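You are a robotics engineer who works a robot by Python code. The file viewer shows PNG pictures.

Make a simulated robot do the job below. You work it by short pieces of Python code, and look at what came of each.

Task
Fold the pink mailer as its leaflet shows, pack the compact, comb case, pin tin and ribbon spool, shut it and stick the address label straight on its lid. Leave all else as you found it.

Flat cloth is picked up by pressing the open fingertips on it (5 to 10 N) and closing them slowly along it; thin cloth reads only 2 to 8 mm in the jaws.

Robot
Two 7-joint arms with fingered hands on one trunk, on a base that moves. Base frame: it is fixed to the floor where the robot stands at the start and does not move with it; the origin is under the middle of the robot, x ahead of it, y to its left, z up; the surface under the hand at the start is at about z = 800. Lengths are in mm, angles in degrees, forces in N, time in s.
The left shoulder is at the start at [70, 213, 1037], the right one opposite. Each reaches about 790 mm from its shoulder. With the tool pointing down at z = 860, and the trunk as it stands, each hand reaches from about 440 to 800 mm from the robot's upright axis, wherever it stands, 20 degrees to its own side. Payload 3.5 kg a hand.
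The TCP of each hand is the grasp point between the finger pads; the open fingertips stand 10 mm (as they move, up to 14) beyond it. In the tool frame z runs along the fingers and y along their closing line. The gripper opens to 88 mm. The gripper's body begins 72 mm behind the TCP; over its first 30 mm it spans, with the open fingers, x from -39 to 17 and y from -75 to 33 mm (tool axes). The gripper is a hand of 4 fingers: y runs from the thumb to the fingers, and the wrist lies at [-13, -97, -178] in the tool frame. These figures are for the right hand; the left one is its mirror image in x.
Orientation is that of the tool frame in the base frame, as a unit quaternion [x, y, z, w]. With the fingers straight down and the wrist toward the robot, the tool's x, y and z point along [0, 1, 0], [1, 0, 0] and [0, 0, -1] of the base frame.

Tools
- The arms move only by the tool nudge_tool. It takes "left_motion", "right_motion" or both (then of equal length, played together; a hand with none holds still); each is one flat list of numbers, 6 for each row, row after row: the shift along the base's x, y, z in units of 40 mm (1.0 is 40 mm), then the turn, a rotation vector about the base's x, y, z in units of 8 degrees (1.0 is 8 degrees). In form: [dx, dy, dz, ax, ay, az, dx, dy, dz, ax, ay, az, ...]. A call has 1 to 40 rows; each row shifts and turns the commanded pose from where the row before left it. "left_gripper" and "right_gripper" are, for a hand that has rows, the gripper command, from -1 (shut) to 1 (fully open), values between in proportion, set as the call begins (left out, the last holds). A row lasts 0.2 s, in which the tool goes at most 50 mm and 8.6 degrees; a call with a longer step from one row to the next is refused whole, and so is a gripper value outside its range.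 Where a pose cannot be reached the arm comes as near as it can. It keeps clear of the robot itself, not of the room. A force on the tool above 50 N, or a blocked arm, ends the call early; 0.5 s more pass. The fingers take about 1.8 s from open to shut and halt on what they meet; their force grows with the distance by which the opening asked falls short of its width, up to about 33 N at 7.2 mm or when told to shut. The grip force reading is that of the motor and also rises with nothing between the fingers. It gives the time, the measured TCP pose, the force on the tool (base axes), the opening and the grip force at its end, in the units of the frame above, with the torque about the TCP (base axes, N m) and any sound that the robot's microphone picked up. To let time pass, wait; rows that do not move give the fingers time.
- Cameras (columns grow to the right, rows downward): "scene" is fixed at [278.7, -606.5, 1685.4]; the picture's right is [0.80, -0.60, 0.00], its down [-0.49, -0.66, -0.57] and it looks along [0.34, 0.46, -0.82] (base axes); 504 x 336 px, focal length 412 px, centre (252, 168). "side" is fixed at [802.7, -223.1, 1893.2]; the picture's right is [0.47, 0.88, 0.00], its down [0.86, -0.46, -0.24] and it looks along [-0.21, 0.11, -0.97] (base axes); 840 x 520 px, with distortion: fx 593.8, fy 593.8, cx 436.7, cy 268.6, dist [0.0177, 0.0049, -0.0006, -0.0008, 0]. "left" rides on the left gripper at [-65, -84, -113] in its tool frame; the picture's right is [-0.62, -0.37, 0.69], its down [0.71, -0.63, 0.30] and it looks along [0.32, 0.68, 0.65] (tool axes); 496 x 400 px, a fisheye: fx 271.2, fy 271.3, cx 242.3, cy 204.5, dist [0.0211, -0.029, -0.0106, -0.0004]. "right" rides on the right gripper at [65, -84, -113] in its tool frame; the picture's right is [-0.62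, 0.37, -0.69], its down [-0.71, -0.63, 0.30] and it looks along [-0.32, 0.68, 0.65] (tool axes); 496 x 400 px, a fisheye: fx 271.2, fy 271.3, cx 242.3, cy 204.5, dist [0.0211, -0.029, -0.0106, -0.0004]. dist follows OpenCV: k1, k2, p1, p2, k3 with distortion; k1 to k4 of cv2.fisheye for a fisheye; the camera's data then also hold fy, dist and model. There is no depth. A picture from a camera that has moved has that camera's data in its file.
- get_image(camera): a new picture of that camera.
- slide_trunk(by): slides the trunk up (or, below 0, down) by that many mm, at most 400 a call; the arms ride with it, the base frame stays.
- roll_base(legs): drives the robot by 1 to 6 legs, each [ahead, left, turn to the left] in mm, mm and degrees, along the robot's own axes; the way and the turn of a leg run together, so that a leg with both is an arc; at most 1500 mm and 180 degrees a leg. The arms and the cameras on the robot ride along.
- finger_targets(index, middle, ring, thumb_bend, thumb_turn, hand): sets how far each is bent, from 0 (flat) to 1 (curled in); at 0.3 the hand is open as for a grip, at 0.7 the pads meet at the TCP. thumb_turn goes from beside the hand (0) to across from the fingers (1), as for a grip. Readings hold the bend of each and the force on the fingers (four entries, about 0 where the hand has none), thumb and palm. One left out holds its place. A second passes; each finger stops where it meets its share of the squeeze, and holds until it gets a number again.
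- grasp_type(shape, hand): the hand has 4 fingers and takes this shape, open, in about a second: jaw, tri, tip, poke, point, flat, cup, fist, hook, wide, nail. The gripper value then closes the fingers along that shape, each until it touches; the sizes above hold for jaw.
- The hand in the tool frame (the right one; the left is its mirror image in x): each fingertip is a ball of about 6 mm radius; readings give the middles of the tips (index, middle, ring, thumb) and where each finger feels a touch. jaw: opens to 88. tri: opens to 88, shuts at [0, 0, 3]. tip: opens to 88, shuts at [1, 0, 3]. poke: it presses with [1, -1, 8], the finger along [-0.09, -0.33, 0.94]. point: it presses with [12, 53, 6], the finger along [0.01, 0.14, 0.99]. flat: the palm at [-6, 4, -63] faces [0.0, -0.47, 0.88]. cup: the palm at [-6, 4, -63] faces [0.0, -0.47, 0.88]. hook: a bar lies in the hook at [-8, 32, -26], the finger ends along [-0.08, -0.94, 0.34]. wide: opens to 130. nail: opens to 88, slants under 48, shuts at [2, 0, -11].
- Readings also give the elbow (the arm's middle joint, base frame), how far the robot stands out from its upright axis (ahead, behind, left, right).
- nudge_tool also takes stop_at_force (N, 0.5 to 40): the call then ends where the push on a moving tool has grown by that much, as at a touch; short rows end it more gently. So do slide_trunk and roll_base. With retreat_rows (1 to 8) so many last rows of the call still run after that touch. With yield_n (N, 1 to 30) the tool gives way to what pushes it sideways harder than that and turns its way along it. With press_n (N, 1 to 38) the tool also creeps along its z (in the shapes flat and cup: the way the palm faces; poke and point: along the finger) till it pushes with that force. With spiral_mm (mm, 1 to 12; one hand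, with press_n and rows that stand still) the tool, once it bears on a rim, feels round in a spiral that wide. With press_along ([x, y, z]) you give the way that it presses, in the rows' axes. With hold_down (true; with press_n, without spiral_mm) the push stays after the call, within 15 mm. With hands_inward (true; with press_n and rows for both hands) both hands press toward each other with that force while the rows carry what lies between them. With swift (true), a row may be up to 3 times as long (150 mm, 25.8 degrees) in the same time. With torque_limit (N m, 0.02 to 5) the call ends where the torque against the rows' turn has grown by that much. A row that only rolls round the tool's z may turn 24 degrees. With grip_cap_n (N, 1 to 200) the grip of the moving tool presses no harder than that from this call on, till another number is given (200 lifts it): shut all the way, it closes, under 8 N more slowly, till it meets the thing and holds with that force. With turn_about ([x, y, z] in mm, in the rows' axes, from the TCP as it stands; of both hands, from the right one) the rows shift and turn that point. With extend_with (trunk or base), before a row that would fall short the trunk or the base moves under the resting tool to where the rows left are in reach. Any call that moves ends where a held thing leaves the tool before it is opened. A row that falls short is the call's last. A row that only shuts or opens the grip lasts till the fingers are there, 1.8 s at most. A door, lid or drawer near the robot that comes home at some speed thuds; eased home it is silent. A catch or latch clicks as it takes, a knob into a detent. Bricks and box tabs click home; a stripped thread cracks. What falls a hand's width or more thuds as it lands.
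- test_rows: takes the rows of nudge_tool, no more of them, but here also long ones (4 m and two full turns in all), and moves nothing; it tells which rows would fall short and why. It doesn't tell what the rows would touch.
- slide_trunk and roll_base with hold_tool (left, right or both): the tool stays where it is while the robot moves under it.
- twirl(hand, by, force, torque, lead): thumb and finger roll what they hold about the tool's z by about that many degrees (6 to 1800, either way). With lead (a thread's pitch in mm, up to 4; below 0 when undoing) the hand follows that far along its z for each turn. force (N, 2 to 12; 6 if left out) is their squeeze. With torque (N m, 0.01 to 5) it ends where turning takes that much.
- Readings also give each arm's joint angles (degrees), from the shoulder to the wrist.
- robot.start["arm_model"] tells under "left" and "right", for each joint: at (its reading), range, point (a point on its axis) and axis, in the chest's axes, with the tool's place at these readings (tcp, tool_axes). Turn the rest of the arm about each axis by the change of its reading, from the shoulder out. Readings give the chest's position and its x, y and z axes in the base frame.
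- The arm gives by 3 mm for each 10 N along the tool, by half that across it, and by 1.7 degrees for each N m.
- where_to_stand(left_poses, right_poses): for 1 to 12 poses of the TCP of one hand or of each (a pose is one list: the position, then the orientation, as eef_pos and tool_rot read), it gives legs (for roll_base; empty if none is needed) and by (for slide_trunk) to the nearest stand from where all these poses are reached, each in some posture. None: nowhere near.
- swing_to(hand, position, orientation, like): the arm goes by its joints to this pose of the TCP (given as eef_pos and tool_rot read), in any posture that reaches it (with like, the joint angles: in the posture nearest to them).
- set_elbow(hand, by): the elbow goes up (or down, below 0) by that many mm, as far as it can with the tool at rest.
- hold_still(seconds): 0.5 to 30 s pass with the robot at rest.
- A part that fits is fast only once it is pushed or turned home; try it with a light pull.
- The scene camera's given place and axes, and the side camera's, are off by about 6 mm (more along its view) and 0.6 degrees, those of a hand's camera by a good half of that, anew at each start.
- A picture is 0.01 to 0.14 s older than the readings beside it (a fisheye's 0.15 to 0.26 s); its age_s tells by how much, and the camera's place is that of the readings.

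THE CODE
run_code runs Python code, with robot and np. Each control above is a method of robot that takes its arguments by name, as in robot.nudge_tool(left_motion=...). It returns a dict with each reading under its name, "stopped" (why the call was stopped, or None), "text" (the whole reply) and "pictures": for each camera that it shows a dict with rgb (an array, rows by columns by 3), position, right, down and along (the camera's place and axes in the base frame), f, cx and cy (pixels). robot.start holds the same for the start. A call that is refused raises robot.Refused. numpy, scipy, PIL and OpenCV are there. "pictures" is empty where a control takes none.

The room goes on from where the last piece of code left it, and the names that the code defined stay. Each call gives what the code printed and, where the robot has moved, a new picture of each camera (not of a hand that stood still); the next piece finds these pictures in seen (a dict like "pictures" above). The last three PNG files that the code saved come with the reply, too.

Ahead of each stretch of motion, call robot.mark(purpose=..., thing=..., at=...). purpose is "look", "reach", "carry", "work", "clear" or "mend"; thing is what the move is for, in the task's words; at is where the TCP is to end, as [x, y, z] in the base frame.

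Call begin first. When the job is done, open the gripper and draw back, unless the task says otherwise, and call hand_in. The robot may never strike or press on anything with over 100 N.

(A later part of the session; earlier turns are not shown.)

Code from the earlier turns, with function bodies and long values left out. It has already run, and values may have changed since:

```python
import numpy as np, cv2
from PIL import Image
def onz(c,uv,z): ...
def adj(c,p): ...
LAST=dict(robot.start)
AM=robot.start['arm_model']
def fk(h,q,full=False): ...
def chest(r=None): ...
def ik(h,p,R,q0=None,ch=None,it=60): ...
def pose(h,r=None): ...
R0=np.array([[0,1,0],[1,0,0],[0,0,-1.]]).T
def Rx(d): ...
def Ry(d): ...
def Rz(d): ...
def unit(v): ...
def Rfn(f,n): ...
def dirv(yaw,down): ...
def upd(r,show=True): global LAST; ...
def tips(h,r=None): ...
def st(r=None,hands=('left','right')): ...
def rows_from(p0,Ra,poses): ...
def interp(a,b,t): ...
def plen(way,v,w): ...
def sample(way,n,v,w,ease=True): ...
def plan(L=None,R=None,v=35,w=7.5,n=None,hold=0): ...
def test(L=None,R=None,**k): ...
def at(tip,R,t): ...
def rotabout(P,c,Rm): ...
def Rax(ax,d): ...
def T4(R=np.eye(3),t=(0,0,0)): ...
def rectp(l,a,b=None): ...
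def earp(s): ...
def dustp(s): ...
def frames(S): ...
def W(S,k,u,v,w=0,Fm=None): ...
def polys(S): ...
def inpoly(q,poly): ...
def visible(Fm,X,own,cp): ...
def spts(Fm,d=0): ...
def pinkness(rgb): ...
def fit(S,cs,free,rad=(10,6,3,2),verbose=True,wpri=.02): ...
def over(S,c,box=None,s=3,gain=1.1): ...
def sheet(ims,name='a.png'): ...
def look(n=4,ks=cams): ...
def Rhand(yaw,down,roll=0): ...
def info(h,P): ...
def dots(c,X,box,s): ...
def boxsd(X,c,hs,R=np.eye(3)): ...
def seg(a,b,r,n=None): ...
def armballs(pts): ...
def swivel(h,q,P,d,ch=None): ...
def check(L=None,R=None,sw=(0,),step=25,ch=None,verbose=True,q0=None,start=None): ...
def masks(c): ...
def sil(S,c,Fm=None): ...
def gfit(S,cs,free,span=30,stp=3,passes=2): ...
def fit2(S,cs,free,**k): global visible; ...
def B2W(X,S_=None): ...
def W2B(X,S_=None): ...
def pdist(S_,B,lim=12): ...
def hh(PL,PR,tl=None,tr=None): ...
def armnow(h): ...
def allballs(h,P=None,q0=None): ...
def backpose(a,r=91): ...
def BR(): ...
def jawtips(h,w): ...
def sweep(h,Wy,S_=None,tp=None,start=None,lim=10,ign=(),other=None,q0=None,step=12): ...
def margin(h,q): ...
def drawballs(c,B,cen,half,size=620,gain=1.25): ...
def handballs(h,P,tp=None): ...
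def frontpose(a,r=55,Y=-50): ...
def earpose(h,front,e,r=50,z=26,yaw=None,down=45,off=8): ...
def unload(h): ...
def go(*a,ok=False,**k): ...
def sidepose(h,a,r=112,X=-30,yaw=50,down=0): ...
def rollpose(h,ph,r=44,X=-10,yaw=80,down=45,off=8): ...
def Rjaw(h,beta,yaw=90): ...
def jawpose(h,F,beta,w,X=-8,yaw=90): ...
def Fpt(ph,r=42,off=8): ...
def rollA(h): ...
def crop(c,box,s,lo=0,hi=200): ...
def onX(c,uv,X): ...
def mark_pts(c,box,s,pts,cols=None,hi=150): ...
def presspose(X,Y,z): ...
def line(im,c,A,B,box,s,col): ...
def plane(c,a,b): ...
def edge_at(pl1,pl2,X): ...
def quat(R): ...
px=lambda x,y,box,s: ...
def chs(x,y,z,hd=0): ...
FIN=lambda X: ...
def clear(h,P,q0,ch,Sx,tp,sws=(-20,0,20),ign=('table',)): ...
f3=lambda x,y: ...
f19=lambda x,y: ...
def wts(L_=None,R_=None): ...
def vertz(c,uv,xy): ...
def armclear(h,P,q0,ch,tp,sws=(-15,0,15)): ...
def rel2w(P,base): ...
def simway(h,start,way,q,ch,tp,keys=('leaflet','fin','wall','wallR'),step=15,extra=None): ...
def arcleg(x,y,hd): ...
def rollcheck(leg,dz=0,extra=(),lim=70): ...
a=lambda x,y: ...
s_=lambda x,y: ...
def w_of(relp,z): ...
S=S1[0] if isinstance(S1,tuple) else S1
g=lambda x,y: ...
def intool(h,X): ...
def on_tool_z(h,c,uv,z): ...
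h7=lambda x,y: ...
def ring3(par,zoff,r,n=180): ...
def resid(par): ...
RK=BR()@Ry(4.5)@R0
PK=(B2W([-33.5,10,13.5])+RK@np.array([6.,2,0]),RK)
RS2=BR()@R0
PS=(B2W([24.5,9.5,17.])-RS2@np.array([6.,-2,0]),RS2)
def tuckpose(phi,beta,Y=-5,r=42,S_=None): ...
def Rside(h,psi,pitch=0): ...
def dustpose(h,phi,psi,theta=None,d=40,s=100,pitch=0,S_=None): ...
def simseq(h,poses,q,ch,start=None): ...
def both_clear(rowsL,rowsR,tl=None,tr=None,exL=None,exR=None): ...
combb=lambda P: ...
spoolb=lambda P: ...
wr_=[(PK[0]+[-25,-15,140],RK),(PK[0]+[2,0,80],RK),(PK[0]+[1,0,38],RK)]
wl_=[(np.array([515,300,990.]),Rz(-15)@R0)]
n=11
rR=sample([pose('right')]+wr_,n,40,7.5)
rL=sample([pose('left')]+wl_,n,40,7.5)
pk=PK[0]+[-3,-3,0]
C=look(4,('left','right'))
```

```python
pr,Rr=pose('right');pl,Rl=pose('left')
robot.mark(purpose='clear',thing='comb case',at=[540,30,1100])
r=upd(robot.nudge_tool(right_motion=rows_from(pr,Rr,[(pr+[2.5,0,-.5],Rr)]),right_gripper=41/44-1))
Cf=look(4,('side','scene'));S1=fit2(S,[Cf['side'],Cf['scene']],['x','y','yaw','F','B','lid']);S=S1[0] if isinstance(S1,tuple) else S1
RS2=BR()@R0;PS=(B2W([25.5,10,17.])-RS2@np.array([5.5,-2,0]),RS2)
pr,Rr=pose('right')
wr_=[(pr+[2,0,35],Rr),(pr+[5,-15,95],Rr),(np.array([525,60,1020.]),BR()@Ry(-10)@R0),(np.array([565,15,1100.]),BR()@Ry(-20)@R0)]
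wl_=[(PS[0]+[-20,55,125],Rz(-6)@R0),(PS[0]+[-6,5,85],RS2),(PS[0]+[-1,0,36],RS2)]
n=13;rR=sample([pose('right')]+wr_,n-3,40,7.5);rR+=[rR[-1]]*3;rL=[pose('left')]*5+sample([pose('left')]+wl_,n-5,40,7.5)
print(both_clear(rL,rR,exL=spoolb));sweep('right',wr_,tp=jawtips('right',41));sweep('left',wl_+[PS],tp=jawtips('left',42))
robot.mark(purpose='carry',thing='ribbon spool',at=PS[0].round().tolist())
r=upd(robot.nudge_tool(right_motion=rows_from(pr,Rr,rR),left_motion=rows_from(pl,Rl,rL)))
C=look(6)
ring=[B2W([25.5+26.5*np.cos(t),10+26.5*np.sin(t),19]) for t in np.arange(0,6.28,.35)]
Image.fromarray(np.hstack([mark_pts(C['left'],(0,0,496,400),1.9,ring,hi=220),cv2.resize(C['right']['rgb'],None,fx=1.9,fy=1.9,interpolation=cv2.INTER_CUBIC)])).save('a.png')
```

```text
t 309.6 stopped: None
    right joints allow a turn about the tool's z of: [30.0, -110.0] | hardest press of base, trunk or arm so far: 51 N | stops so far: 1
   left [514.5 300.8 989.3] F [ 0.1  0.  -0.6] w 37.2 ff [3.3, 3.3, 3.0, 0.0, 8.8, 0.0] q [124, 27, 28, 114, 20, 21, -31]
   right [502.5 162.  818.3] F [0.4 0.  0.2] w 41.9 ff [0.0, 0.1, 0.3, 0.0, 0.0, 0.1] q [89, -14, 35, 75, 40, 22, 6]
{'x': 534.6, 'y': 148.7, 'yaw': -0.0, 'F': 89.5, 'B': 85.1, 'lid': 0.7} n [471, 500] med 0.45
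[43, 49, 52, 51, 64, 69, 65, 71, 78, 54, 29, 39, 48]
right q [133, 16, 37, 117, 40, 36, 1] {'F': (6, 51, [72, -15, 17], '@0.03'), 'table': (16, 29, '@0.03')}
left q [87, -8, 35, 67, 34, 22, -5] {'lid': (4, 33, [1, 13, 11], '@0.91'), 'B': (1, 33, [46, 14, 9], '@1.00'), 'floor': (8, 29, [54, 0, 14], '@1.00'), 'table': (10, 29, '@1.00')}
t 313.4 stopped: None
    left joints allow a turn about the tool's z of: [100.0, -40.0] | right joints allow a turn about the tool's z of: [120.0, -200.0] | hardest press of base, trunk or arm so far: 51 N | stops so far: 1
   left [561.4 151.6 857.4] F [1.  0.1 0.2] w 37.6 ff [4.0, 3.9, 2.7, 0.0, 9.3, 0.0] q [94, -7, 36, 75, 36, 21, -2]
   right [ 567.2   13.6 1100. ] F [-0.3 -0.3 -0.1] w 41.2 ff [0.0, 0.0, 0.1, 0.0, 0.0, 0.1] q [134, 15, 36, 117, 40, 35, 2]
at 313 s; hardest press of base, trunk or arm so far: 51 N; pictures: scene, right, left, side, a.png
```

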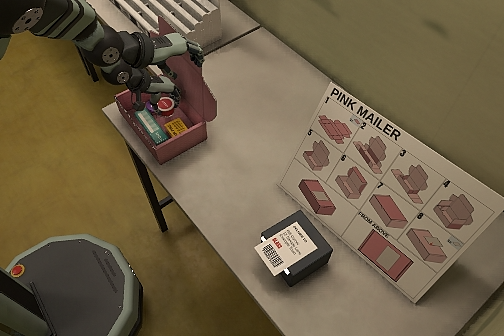

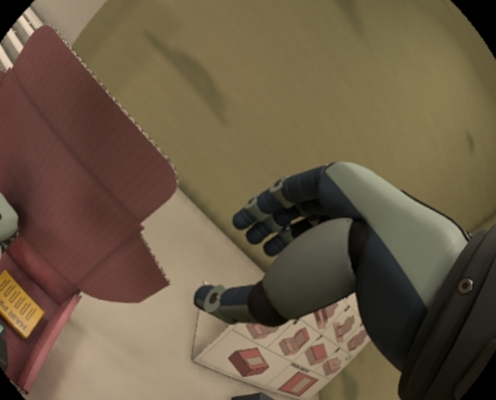

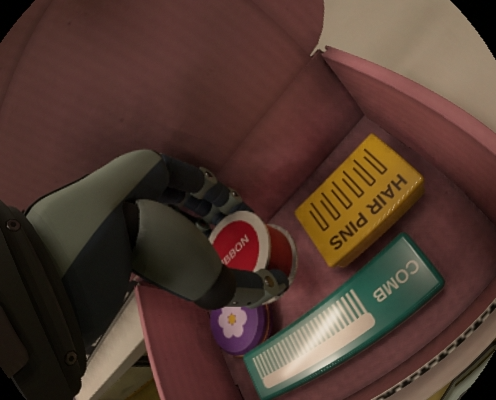

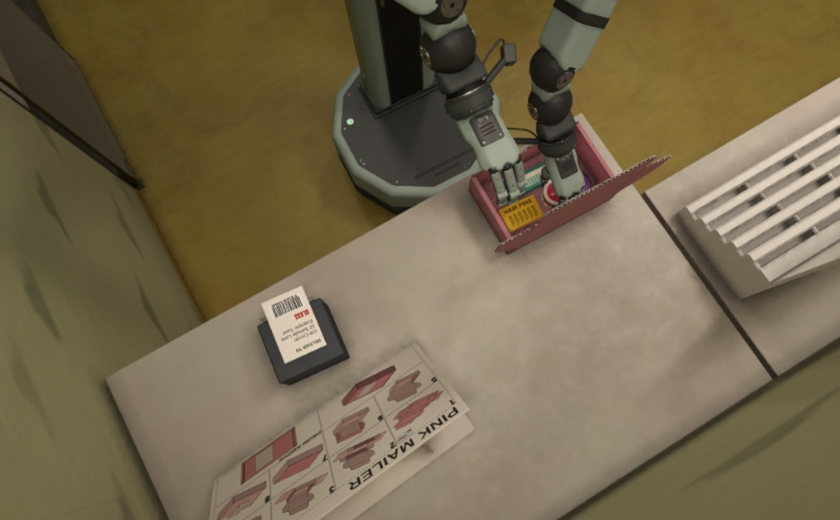

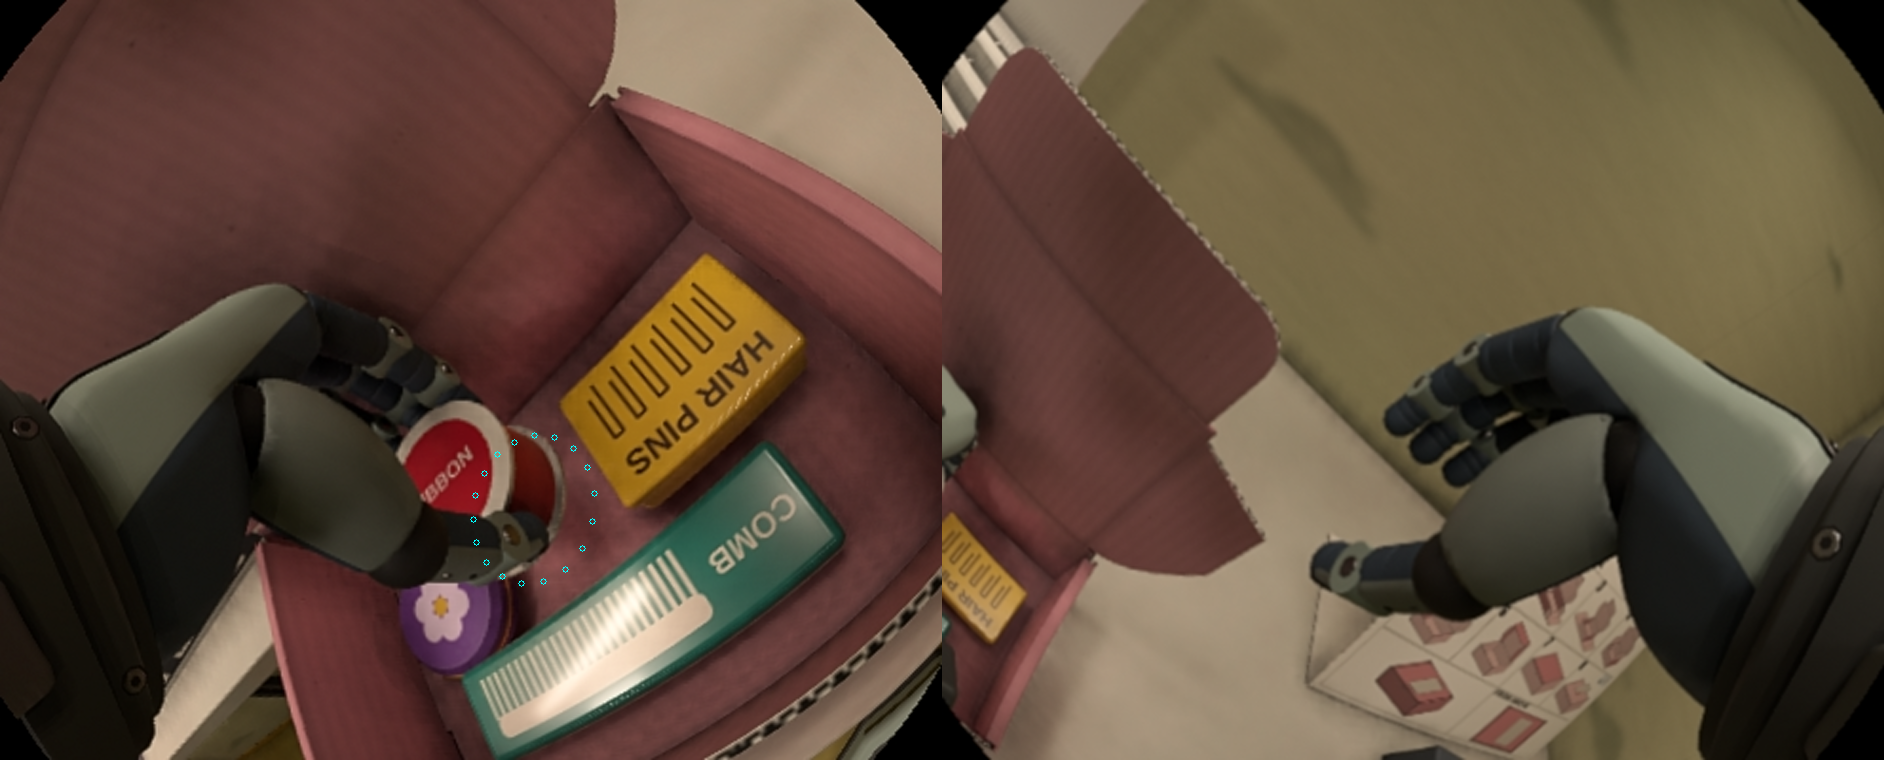

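```python
cl=C['left']
t1=[W2B(onz(cl,f19(*u),826)).round(1) for u in((560,403),(630,500))];cm=W2B(onz(cl,f19(440,606),823)).round(1)
cb=[W2B(onz(cl,f19(*u),820)).round(1) for u in((768,440),(460,680),(845,540))]
pl,Rl=pose('left');sp_=W2B(pl+Rl@np.array([5.2,-2.5,3]))
print(t1,cm,cb,'spool now',sp_.round(1))
Ygap=((t1[0][1]+t1[1][1])/2+cm[1]-29)/2;print(Ygap)
d=BR()@np.array([23.5-sp_[0],Ygap-sp_[1],0]);print(d)
tgt=pl+d;tgt[2]=820
go(L=[(tgt+[0,0,26],Rl),(tgt+[0,0,10],Rl),(tgt+[0,0,-4],Rl)],n=5,stop_at_force=3)
C=look(4,('left',))
Image.fromarray(cv2.resize(C['left']['rgb'],None,fx=2.5,fy=2.5,interpolation=cv2.INTER_CUBIC)).save('a.png')
```

```text
[array([ 45.3, -22.7,  22. ]), array([  0.8, -22.3,  22. ])] [19.2 65.2 19. ] [array([-13.7, -64.5,  16. ]), array([-10.2,  73.6,  16. ]), array([-50.7, -62.8,  16. ])] spool now [24.3  8.1 50.4]
6.850000000000001
[-0.8 -1.3  0. ]
t 315.7 stopped: stopped in row 5 (left hand): the force on the tool changed by as much as was asked; the commanded pose now lies on the row's line, as far along as the tool got
    left joints allow a turn about the tool's z of: [90.0, -30.0] | hardest press of base, trunk or arm so far: 51 N | stops so far: 1 | stopped in row 5 (left hand): the force on the tool changed by as much as was asked; the commanded pose now lies on the row's line, as far along as the tool got
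   left [563.4 149.8 823.9] F [-0.5  1.1  0.2] w 36.7 ff [4.5, 4.8, 3.5, 0.0, 11.5, 0.1] q [88, -9, 34, 69, 34, 22, -4]
   right [ 567.2   13.5 1099.8] F [ 0.8  0.6 -0.2] w 41.2 ff [0.0, 0.1, 0.0, 0.0, 0.0, 0.1] q [134, 15, 36, 117, 40, 35, 2]
at 316 s; hardest press of base, trunk or arm so far: 51 N; pictures: scene, left, side, a.png
```

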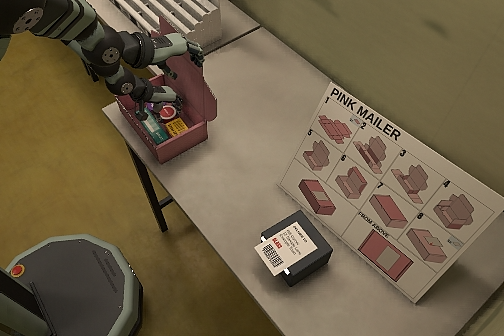

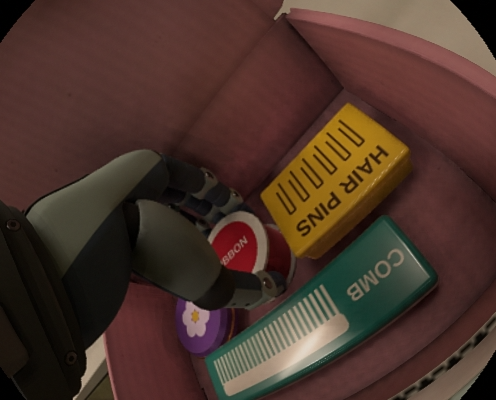

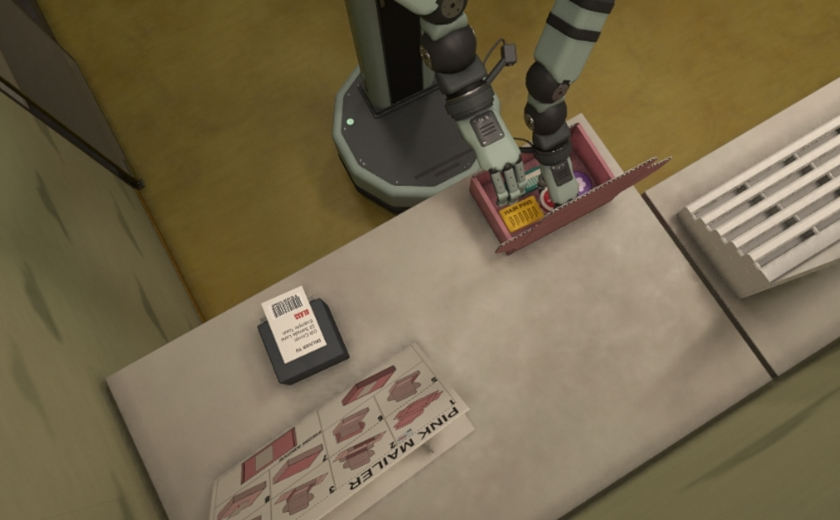

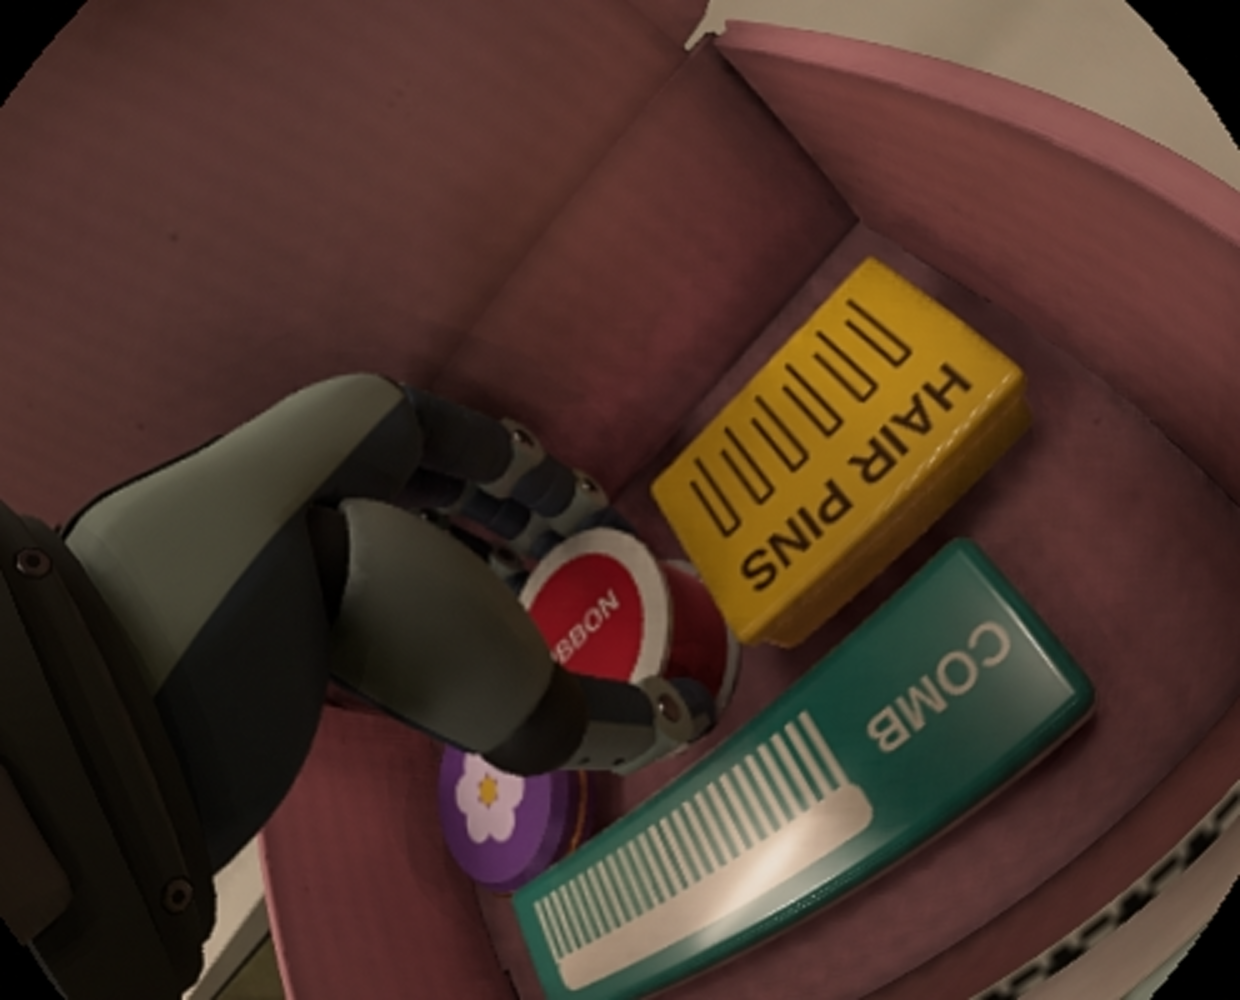

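```python
S['x']+=1.0
def dustpre(h,back=42,psi=15):
    P=dustpose(h,0,psi);return (P[0]-P[1][:,2]*back,P[1])
pl,Rl=pose('left');pr,Rr=pose('right')
DL=dustpre('left');DR=dustpre('right')
def midR(Ra,Rb,t): return interp((np.zeros(3),Ra),(np.zeros(3),Rb),t)[1]
wl_=[(pl+[-3,0,35],Rl),(pl+[-12,8,85],Rl),(B2W([-5,90,135]),midR(Rl,DL[1],.35)),(B2W([20,195,160]),midR(Rl,DL[1],.8)),DL]
T0=tuckpose(0,20);wr_=[(T0[0]+[-6,-50,48],T0[1]),(T0[0]+[0,0,40],T0[1]),T0]
sweep('left',wl_,tp=jawtips('left',58));sweep('right',wr_,tp=jawtips('right',41))
n=14;rL=sample([pose('left')]+wl_,n,40,7.5);rR=[pose('right')]*7+sample([pose('right')]+wr_,n-7,30,7.5)
print(both_clear(rL,rR))
def tuckway(phis=(15,30,45,60,75,90,106),betas=(32,44,55,63,70,77,83)): return [tuckpose(a,b_) for a,b_ in zip(phis,betas)]
tw=tuckway();T1=tw[-1]
Rb=BR()@Ry(-68)@R0
wr2=[(T1[0]+BR()@[-25,0,20],Rb),(T1[0]+BR()@[-70,-25,30],Rb),(B2W([-30,-130,205]),midR(Rb,DR[1],.45)),(B2W([25,-205,172]),midR(Rb,DR[1],.85)),DR]
St=dict(S,tuck=66)
def dustway(h,phis=(15,30,45,60,78,95),psis=(27,38,48,56,63,68),S_=None): return [dustpose(h,a,b_,S_=S_) for a,b_ in zip(phis,psis)]
def lowerway(h,ths=(12,24,36,46),S_=None): return [dustpose(h,94,68,t,S_=S_) for t in ths]
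qq=simseq('right',[('T0',T0)]+[('t',P) for P in tw[2::2]]+[('w',P) for P in wr2]+[('d0',dustpose('right',0,15))]+[('d',P) for P in dustway('right')[1::2]]+[('low',lowerway('right')[-1])],np.array(LAST['right_joint angles']),None)
qq=simseq('left',[('w',P) for P in wl_]+[('d0',dustpose('left',0,15))]+[('d',P) for P in dustway('left')[1::2]]+[('low',lowerway('left')[-1])],np.array(LAST['left_joint angles']),None)
sweep('right',wr2,S_=St,start=(T1[0]+[0,0,12],T1[1]),tp=jawtips('right',38))
```

```text
left q [61, 38, 51, 52, -62, -9, 11] {'B': (0, 33, [63, 10, 7], '@0.03'), 'lid': (1, 33, [-5, 10, 7], '@0.03')}
right q [117, -7, 42, 85, 44, 26, 5] {}
[53, 32, 55, 109, 129, 152, 181, 202, 215, 227, 236, 222, 197, 187]
    right T0 [117, -7, 42, 85, 44, 26, 4] err 0 elbow [ 341.  -17. 1386.]
    right t [101, -21, 34, 86, 82, 68, 50] err 17 elbow [ 342.   47. 1301.]
    right t [79, -4, 56, 79, 69, 113, 14] err 0 elbow [ 356.  -32. 1199.]
    right t [81, -16, 19, 72, 0, 113, -24] err 5 elbow [ 346.   16. 1201.]
    right w [92, -8, 30, 95, 0, 110, -32] err 3 elbow [ 363.  -18. 1259.]
    right w [97, -2, 32, 110, 5, 113, -28] err 28 elbow [ 367.  -47. 1287.]
    right w [103, -17, -8, 118, -2, 106, 48] err 22 elbow [ 356.    7. 1308.]
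    right w [78, -19, -44, 89, 14, 104, 129] err 0 elbow [ 347.    3. 1193.]
    right w [70, -16, -54, 68, 7, 96, 142] err 0 elbow [ 340.  -16. 1159.]
    right d0 [72, -20, -52, 67, 8, 91, 141] err 0 elbow [ 337.    5. 1166.]
    right d [89, -15, -16, 88, 0, 88, 106] err 0 elbow [ 359.   -6. 1241.]
    right d [89, 3, 20, 93, 12, 93, 82] err 0 elbow [ 367.  -82. 1242.]
    right d [79, 10, 42, 89, 15, 101, 65] err 0 elbow [ 357. -104. 1198.]
    right low [71, 7, 37, 89, 13, 109, 70] err 0 elbow [ 343.  -91. 1154.]
    left w [94, -8, 36, 74, 36, 21, -2] err 0 elbow [ 363.  296. 1268.]
    left w [102, -4, 39, 85, 40, 21, 1] err 0 elbow [ 363.  312. 1314.]
    left w [105, 30, 28, 107, -7, 30, -18] err 0 elbow [ 333.  488. 1315.]
    left w [81, 50, 33, 83, -51, -2, -12] err 0 elbow [ 270.  567. 1219.]
    left w [61, 38, 51, 52, -62, -9, 11] err 0 elbow [ 280.  516. 1139.]
    left d0 [63, 34, 51, 53, -59, -5, 9] err 0 elbow [ 293.  498. 1139.]
    left d [62, 37, 52, 79, -64, 28, -14] err 0 elbow [ 285.  511. 1140.]
    left d [54, 28, 60, 81, -82, 47, -38] err 0 elbow [ 283.  469. 1100.]
    left d [30, 16, 98, 78, -82, 32, -66] err 0 elbow [ 223.  408. 1024.]
    left low [16, 14, 105, 77, -82, 17, -66] err 0 elbow [159. 397. 993.]
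right q [70, -16, -54, 68, 8, 96, 143] {'tuck': (-3, 29, [59, 0, -5], '@0.06'), 'IK': (-26, '@0.26')}
at 316 s; hardest press of base, trunk or arm so far: 51 N; pictures: none, as the robot has not moved
```

```python
import inspect
C=look(4)
from PIL import Image
Image.fromarray(over(S,C['side'],s=900)).save('a.png')
Image.fromarray(cv2.resize(C['scene']['rgb'],None,fx=3,fy=3,interpolation=cv2.INTER_CUBIC)).save('b.png')
Image.fromarray(cv2.resize(C['side']['rgb'],None,fx=2,fy=2,interpolation=cv2.INTER_CUBIC)).save('c.png')
print(LAST['text'])
print(AM['right']['range'],AM['left']['range'])
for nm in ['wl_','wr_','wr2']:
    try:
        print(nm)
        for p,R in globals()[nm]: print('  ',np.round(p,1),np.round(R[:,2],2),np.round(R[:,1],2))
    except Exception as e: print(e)
```

```text
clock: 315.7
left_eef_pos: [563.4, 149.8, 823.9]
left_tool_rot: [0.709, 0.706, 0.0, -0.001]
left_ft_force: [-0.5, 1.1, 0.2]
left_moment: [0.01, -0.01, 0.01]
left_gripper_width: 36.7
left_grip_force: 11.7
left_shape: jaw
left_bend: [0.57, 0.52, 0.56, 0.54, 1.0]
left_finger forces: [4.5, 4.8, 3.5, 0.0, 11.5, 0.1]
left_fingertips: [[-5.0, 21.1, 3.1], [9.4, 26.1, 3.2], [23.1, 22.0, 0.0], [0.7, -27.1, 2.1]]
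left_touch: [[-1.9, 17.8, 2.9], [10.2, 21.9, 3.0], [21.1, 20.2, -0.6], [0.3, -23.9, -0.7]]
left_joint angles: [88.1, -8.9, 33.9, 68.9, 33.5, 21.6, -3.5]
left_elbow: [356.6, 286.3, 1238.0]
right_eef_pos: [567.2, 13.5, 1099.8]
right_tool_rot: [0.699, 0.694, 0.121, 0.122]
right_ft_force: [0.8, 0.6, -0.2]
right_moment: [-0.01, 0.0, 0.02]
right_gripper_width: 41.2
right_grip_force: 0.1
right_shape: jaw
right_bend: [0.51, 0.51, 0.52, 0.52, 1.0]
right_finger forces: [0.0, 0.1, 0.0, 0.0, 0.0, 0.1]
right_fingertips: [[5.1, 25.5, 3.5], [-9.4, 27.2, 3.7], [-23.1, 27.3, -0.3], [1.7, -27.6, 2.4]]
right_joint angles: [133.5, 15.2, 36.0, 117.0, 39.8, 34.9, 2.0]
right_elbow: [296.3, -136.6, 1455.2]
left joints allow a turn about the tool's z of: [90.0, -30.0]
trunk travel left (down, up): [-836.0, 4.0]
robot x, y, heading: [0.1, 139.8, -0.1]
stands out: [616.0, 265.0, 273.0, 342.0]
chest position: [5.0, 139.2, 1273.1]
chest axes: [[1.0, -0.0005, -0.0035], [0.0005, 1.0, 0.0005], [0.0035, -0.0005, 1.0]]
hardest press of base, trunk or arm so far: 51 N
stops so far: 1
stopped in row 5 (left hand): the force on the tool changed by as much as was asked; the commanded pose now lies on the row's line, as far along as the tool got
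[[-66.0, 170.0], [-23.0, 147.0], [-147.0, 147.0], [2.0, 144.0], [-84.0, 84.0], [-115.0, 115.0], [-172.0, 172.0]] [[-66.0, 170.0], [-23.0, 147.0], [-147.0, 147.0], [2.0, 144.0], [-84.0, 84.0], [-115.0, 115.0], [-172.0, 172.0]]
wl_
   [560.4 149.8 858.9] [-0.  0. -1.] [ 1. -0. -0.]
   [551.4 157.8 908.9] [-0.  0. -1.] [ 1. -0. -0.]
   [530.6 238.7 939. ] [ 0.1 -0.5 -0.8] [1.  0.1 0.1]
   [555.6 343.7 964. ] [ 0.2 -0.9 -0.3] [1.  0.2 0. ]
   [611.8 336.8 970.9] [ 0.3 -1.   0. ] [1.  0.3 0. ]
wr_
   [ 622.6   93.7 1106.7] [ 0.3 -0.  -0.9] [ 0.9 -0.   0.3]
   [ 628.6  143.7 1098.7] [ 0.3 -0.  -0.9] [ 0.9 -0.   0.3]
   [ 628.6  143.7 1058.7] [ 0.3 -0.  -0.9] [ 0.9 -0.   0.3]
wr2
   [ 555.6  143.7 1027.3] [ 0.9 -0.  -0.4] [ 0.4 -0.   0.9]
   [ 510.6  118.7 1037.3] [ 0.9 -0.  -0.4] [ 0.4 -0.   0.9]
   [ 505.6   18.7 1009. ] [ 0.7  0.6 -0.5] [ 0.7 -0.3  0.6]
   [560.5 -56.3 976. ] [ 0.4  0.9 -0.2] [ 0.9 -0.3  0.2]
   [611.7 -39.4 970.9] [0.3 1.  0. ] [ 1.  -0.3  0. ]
at 316 s; hardest press of base, trunk or arm so far: 51 N; pictures: a.png, b.png, c.png
```

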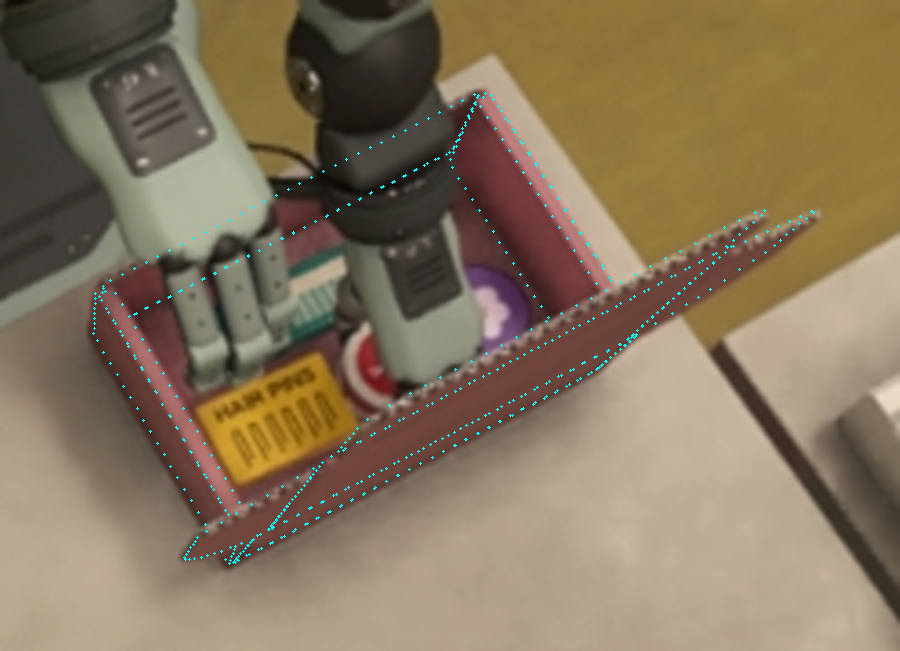

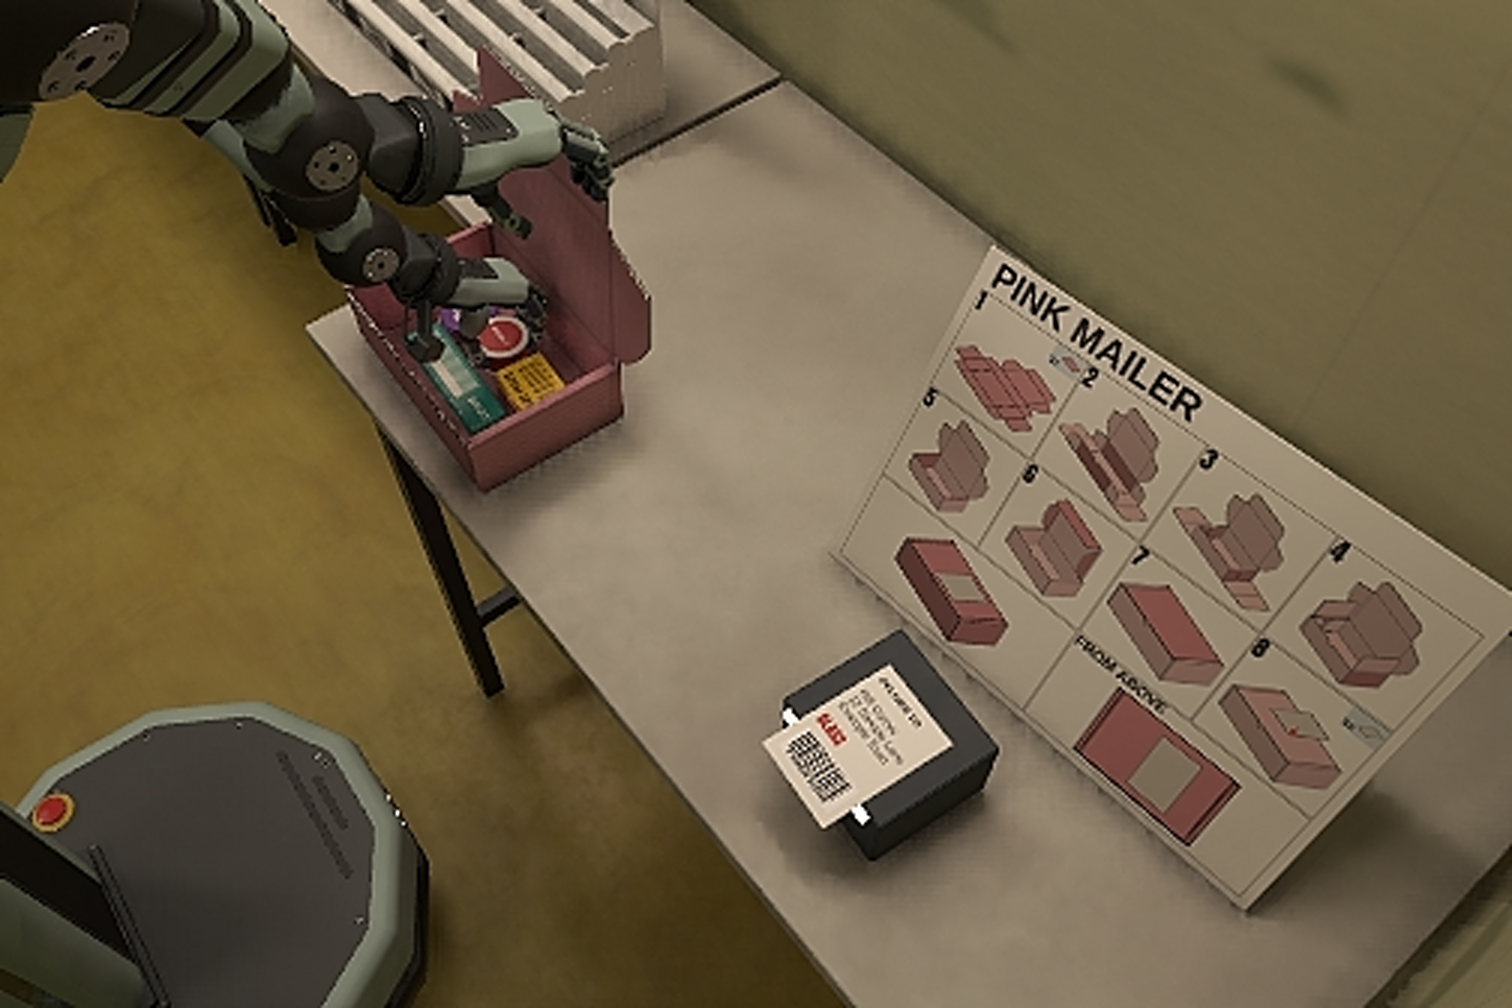

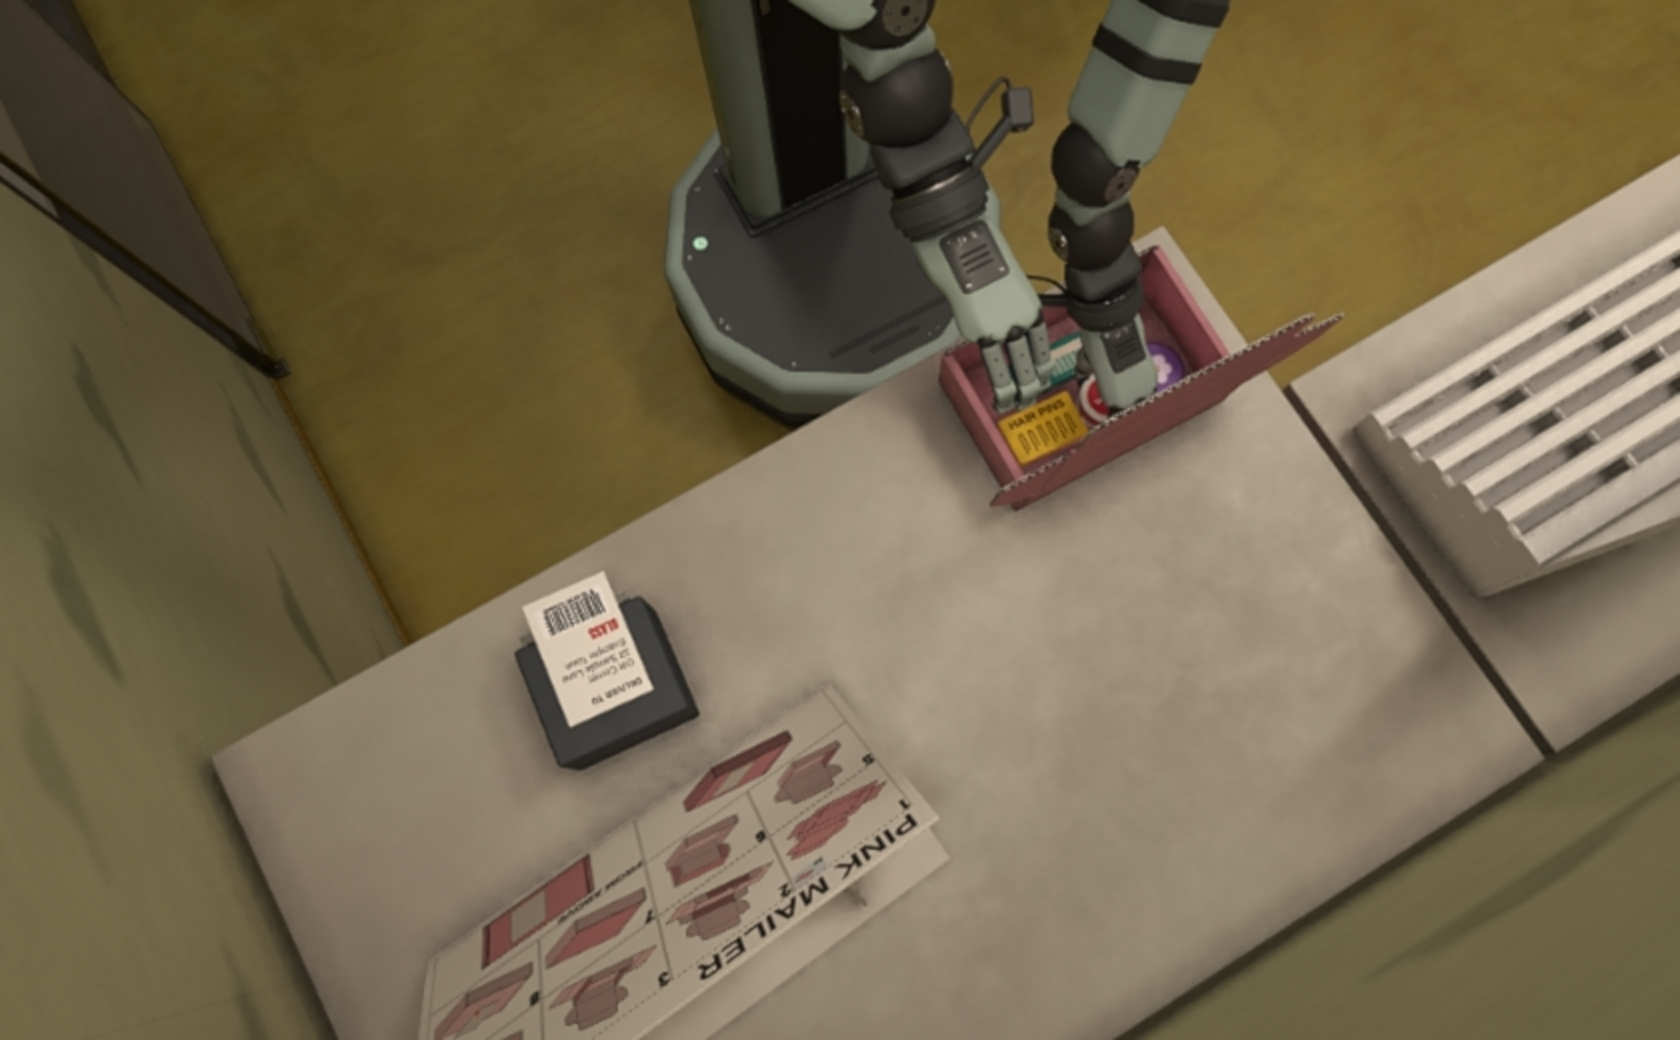

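```python
q0r=np.array(LAST['right_joint angles']);P0=pose('right')
for d in (-90,-60,-45,-30,-15,15,30,45,60,90,120):
    q=swivel('right',q0r,P0,d);e=ik('right',*P0,q0=q)
    print(d,q.round().astype(int).tolist(),round(e[1],1),e[3][3].round())
print(chest())
print(fk('right',q0r,True)[2].round())
```

```text
-90 [145, -21, 3, 118, 5, 30, 24] 0.0 [ 256.   34. 1480.]
-60 [144, -18, 6, 118, 8, 30, 22] 0.0 [ 259.   20. 1483.]
-45 [143, -9, 13, 118, 16, 30, 17] 0.2 [ 270.  -21. 1488.]
-30 [141, 0, 20, 117, 24, 32, 11] 0.0 [ 281.  -62. 1484.]
-15 [137, 8, 28, 117, 32, 33, 6] 0.0 [ 291. -100. 1472.]
15 [128, 22, 44, 116, 47, 37, -3] 0.0 [ 308. -164. 1429.]
30 [122, 27, 54, 115, 53, 40, -7] 0.0 [ 314. -188. 1401.]
45 [115, 31, 64, 115, 60, 42, -11] 0.0 [ 319. -205. 1372.]
60 [107, 34, 74, 114, 66, 45, -15] 0.0 [ 322. -217. 1342.]
90 [92, 37, 95, 113, 77, 51, -22] 0.0 [ 326. -226. 1283.]
120 [84, 36, 105, 112, 82, 54, -25] 0.0 [ 327. -224. 1253.]
(array([   5. ,  139.2, 1273.1]), array([[ 1.,  0.,  0.],
       [-0.,  1., -0.],
       [-0.,  0.,  1.]]))
[[  67. -145.    0.]
 [  67. -213.    0.]
 [ 129. -236.   59.]
 [ 293. -274.  183.]
 [ 382. -135.   32.]
 [ 409. -136.  -35.]
 [ 455. -136.  -65.]]
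at 316 s; hardest press of base, trunk or arm so far: 51 N; pictures: none, as the robot has not moved
```

```python
RG=np.array(AM['right']['range'])
def run(h,start,way,q,ch,step=20):
    Wy=[start]+way;n=int(plen(Wy,step,5).sum())+2;worst=0;mm=99;mj=-1
    for P in sample(Wy,n,step,5,False):
        q,e,ea,pts=ik(h,*P,q0=q,ch=ch);worst=max(worst,e+3*ea)
        m=np.minimum(q-RG[:,0],RG[:,1]-q)
        if m.min()<mm: mm=m.min();mj=int(m.argmin())+1
    return q,round(worst),round(mm),mj,pts[3].round()
T0=tuckpose(0,20)
for sw in (0,60,90):
  for dz in (0,100,200,300):
    q=swivel('right',q0r,P0,sw);q,*_=run('right',P0,wr_,q,chest())
    for z in np.linspace(0,dz,11): 
        ch=chs(2,139.2,1273-z);q=ik('right',*T0,q0=q,ch=ch)[0]
    out=[q.round().astype(int).tolist()]
    tw=tuckway()
    q,*a=run('right',T0,tw,q,ch);out+=[('tuck',q.round().astype(int).tolist(),a[:3])]
    q,*a=run('right',tw[-1],wr2,q,ch);out+=[('ret',q.round().astype(int).tolist(),a[:3])]
    dw=[dustpose('right',0,15)]+dustway('right')
    q,*a=run('right',wr2[-1],dw,q,ch);out+=[('dust',q.round().astype(int).tolist(),a[:3])]
    q,*a=run('right',dw[-1],lowerway('right'),q,ch);out+=[('low',q.round().astype(int).tolist(),a)]
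    print(sw,dz,out)
```

```text
0 0 [[117, -7, 42, 85, 44, 26, 5], ('tuck', [81, -16, 19, 72, 0, 113, -24], [20, 2, 2]), ('ret', [70, -16, -54, 68, 8, 96, 143], [26, 2, 6]), ('dust', [79, 10, 43, 89, 19, 101, 68], [0, 2, 2]), ('low', [70, 7, 39, 88, 17, 110, 72], [0, 5, 6, array([ 342.,  -93., 1151.])])]
0 100 [[129, -4, 47, 87, 48, 16, 2], ('tuck', [101, -12, 25, 93, -6, 113, -33], [64, 2, 2]), ('ret', [84, -21, -49, 84, 34, 103, 170], [15, 2, 6]), ('dust', [71, 22, 83, 100, 72, 110, 83], [22, 2, 2]), ('low', [87, 13, 37, 110, 0, 113, 53], [5, 2, 6, array([ 362., -121., 1135.])])]
0 200 [[139, -3, 51, 81, 50, 3, -4], ('tuck', [124, -21, 32, 98, 82, 71, 55], [92, 2, 2]), ('ret', [96, -21, -46, 92, 33, 109, 170], [79, 2, 2]), ('dust', [70, 28, 103, 114, 65, 107, 56], [49, 2, 2]), ('low', [97, 23, 48, 125, 0, 113, 40], [7, 2, 6, array([ 353., -169., 1090.])])]
0 300 [[145, -5, 51, 67, 53, -13, -13], ('tuck', [141, -21, 36, 104, 82, 61, 56], [57, 2, 2]), ('ret', [124, 57, 36, 101, -27, 0, 13], [42, 2, 2]), ('dust', [79, 34, 105, 121, 26, 102, 14], [0, 13, 6]), ('low', [97, 34, 69, 133, 0, 113, 18], [1, 2, 6, array([ 332., -215.,  996.])])]
60 0 [[99, 7, 72, 82, 58, 44, -20], ('tuck', [81, -16, 19, 72, 0, 113, -24], [5, 2, 6]), ('ret', [70, -16, -54, 68, 8, 96, 143], [26, 2, 6]), ('dust', [79, 10, 43, 89, 19, 101, 68], [0, 2, 2]), ('low', [70, 7, 39, 88, 17, 110, 72], [0, 5, 6, array([ 342.,  -93., 1151.])])]
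60 100 [[109, 8, 80, 82, 69, 35, -19], ('tuck', [101, -12, 25, 93, -6, 113, -33], [13, 2, 5]), ('ret', [84, -21, -49, 84, 34, 103, 170], [15, 2, 6]), ('dust', [71, 22, 83, 100, 72, 110, 83], [22, 2, 2]), ('low', [87, 13, 37, 110, 0, 113, 53], [5, 2, 6, array([ 362., -121., 1135.])])]
60 200 [[118, 6, 86, 74, 75, 25, -24], ('tuck', [124, -21, 32, 98, 82, 71, 55], [92, 2, 5]), ('ret', [96, -21, -46, 92, 33, 109, 170], [79, 2, 2]), ('dust', [70, 28, 103, 114, 65, 107, 56], [49, 2, 2]), ('low', [97, 23, 48, 125, 0, 113, 40], [7, 2, 6, array([ 353., -169., 1090.])])]
60 300 [[128, 0, 89, 55, 78, 15, -36], ('tuck', [141, -21, 36, 104, 82, 61, 56], [57, 2, 2]), ('ret', [124, 57, 36, 101, -27, 0, 13], [42, 2, 2]), ('dust', [79, 34, 105, 121, 26, 102, 14], [0, 13, 6]), ('low', [97, 34, 69, 133, 0, 113, 18], [1, 2, 6, array([ 332., -215.,  996.])])]
90 0 [[88, 11, 89, 82, 61, 53, -33], ('tuck', [81, -16, 19, 72, 0, 113, -24], [5, 2, 6]), ('ret', [70, -16, -54, 68, 8, 96, 143], [26, 2, 6]), ('dust', [79, 10, 43, 89, 19, 101, 68], [0, 2, 2]), ('low', [70, 7, 39, 88, 17, 110, 72], [0, 5, 6, array([ 342.,  -93., 1151.])])]
90 100 [[97, 9, 98, 80, 76, 47, -29], ('tuck', [101, -12, 25, 93, -6, 113, -33], [13, 2, 6]), ('ret', [84, -21, -49, 84, 34, 103, 170], [15, 2, 6]), ('dust', [71, 22, 83, 100, 72, 110, 83], [22, 2, 2]), ('low', [87, 13, 37, 110, 0, 113, 53], [5, 2, 6, array([ 362., -121., 1135.])])]
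90 200 [[110, 6, 101, 71, 82, 36, -31], ('tuck', [124, -21, 32, 98, 82, 71, 55], [92, 2, 5]), ('ret', [96, -21, -46, 92, 33, 109, 170], [79, 2, 2]), ('dust', [70, 28, 103, 114, 65, 107, 56], [49, 2, 2]), ('low', [97, 23, 48, 125, 0, 113, 40], [7, 2, 6, array([ 353., -169., 1090.])])]
90 300 [[124, 0, 99, 53, 82, 23, -41], ('tuck', [141, -21, 36, 104, 82, 61, 56], [57, 2, 5]), ('ret', [124, 57, 36, 101, -27, 0, 13], [42, 2, 2]), ('dust', [79, 34, 105, 121, 26, 102, 14], [0, 13, 6]), ('low', [97, 34, 69, 133, 0, 113, 18], [1, 2, 6, array([ 332., -215.,  996.])])]
at 316 s; hardest press of base, trunk or arm so far: 51 N; pictures: none, as the robot has not moved
```

```python
def tuckpose2(phi,beta,Y=-60,gam=30,r=42,S_=None):
    S_=dict(S_ or S);S_['tuck']=phi;F=frames(S_)['tuck'];P=F[:3,:3]@np.array([r,Y,-1.2])+F[:3,3]
    R=BR()@Ry(-beta)@Rx(gam)@R0;return (P-R@np.array([0,-.5,3.]),R)
PH=(15,30,45,60,75,90,106);BE=(32,44,55,63,70,77,83)
DRp=dustpre('right')
for bx in (0,-60):
 for dz in (0,100):
  for Y,gam in ((-40,0),(-70,0),(-50,25),(-70,25),(-70,45),(-75,60)):
    ch=chs(2+bx,139.2,1273-dz)
    T0=tuckpose2(0,20,Y,gam);pre=(T0[0]-T0[1][:,2]*45,T0[1])
    q,*a=run('right',P0,[pre,T0],q0r,ch);out=[('pre',q.round().astype(int).tolist(),a[:3])]
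    tw=[tuckpose2(a_,b_,Y,gam) for a_,b_ in zip(PH,BE)]
    q,*a=run('right',T0,tw,q,ch);out+=[('tuck',q.round().astype(int).tolist(),a[:3])]
    e=tw[-1];r1=(e[0]-e[1][:,2]*55,e[1]);r2=(B2W(0,-150,200),midR(e[1],DRp[1],.5))
    q,*a=run('right',e,[r1,r2,DRp],q,ch);out+=[('ret',q.round().astype(int).tolist(),a[:3])]
    dw=[dustpose('right',0,15)]+dustway('right')
    q,*a=run('right',DRp,dw,q,ch);out+=[('dust',a[:3])]
    q,*a=run('right',dw[-1],lowerway('right'),q,ch);out+=[('low',q.round().astype(int).tolist(),a[:3])]
    print(bx,dz,Y,gam,out)
```

```text
Traceback (most recent call last):
  File "code151", line 14, in <module>
    e=tw[-1];r1=(e[0]-e[1][:,2]*55,e[1]);r2=(B2W(0,-150,200),midR(e[1],DRp[1],.5))
                                             ~~~^^^^^^^^^^^^
TypeError: B2W() takes from 1 to 2 positional arguments but 3 were given
at 316 s; hardest press of base, trunk or arm so far: 51 N; pictures: none, as the robot has not moved
```

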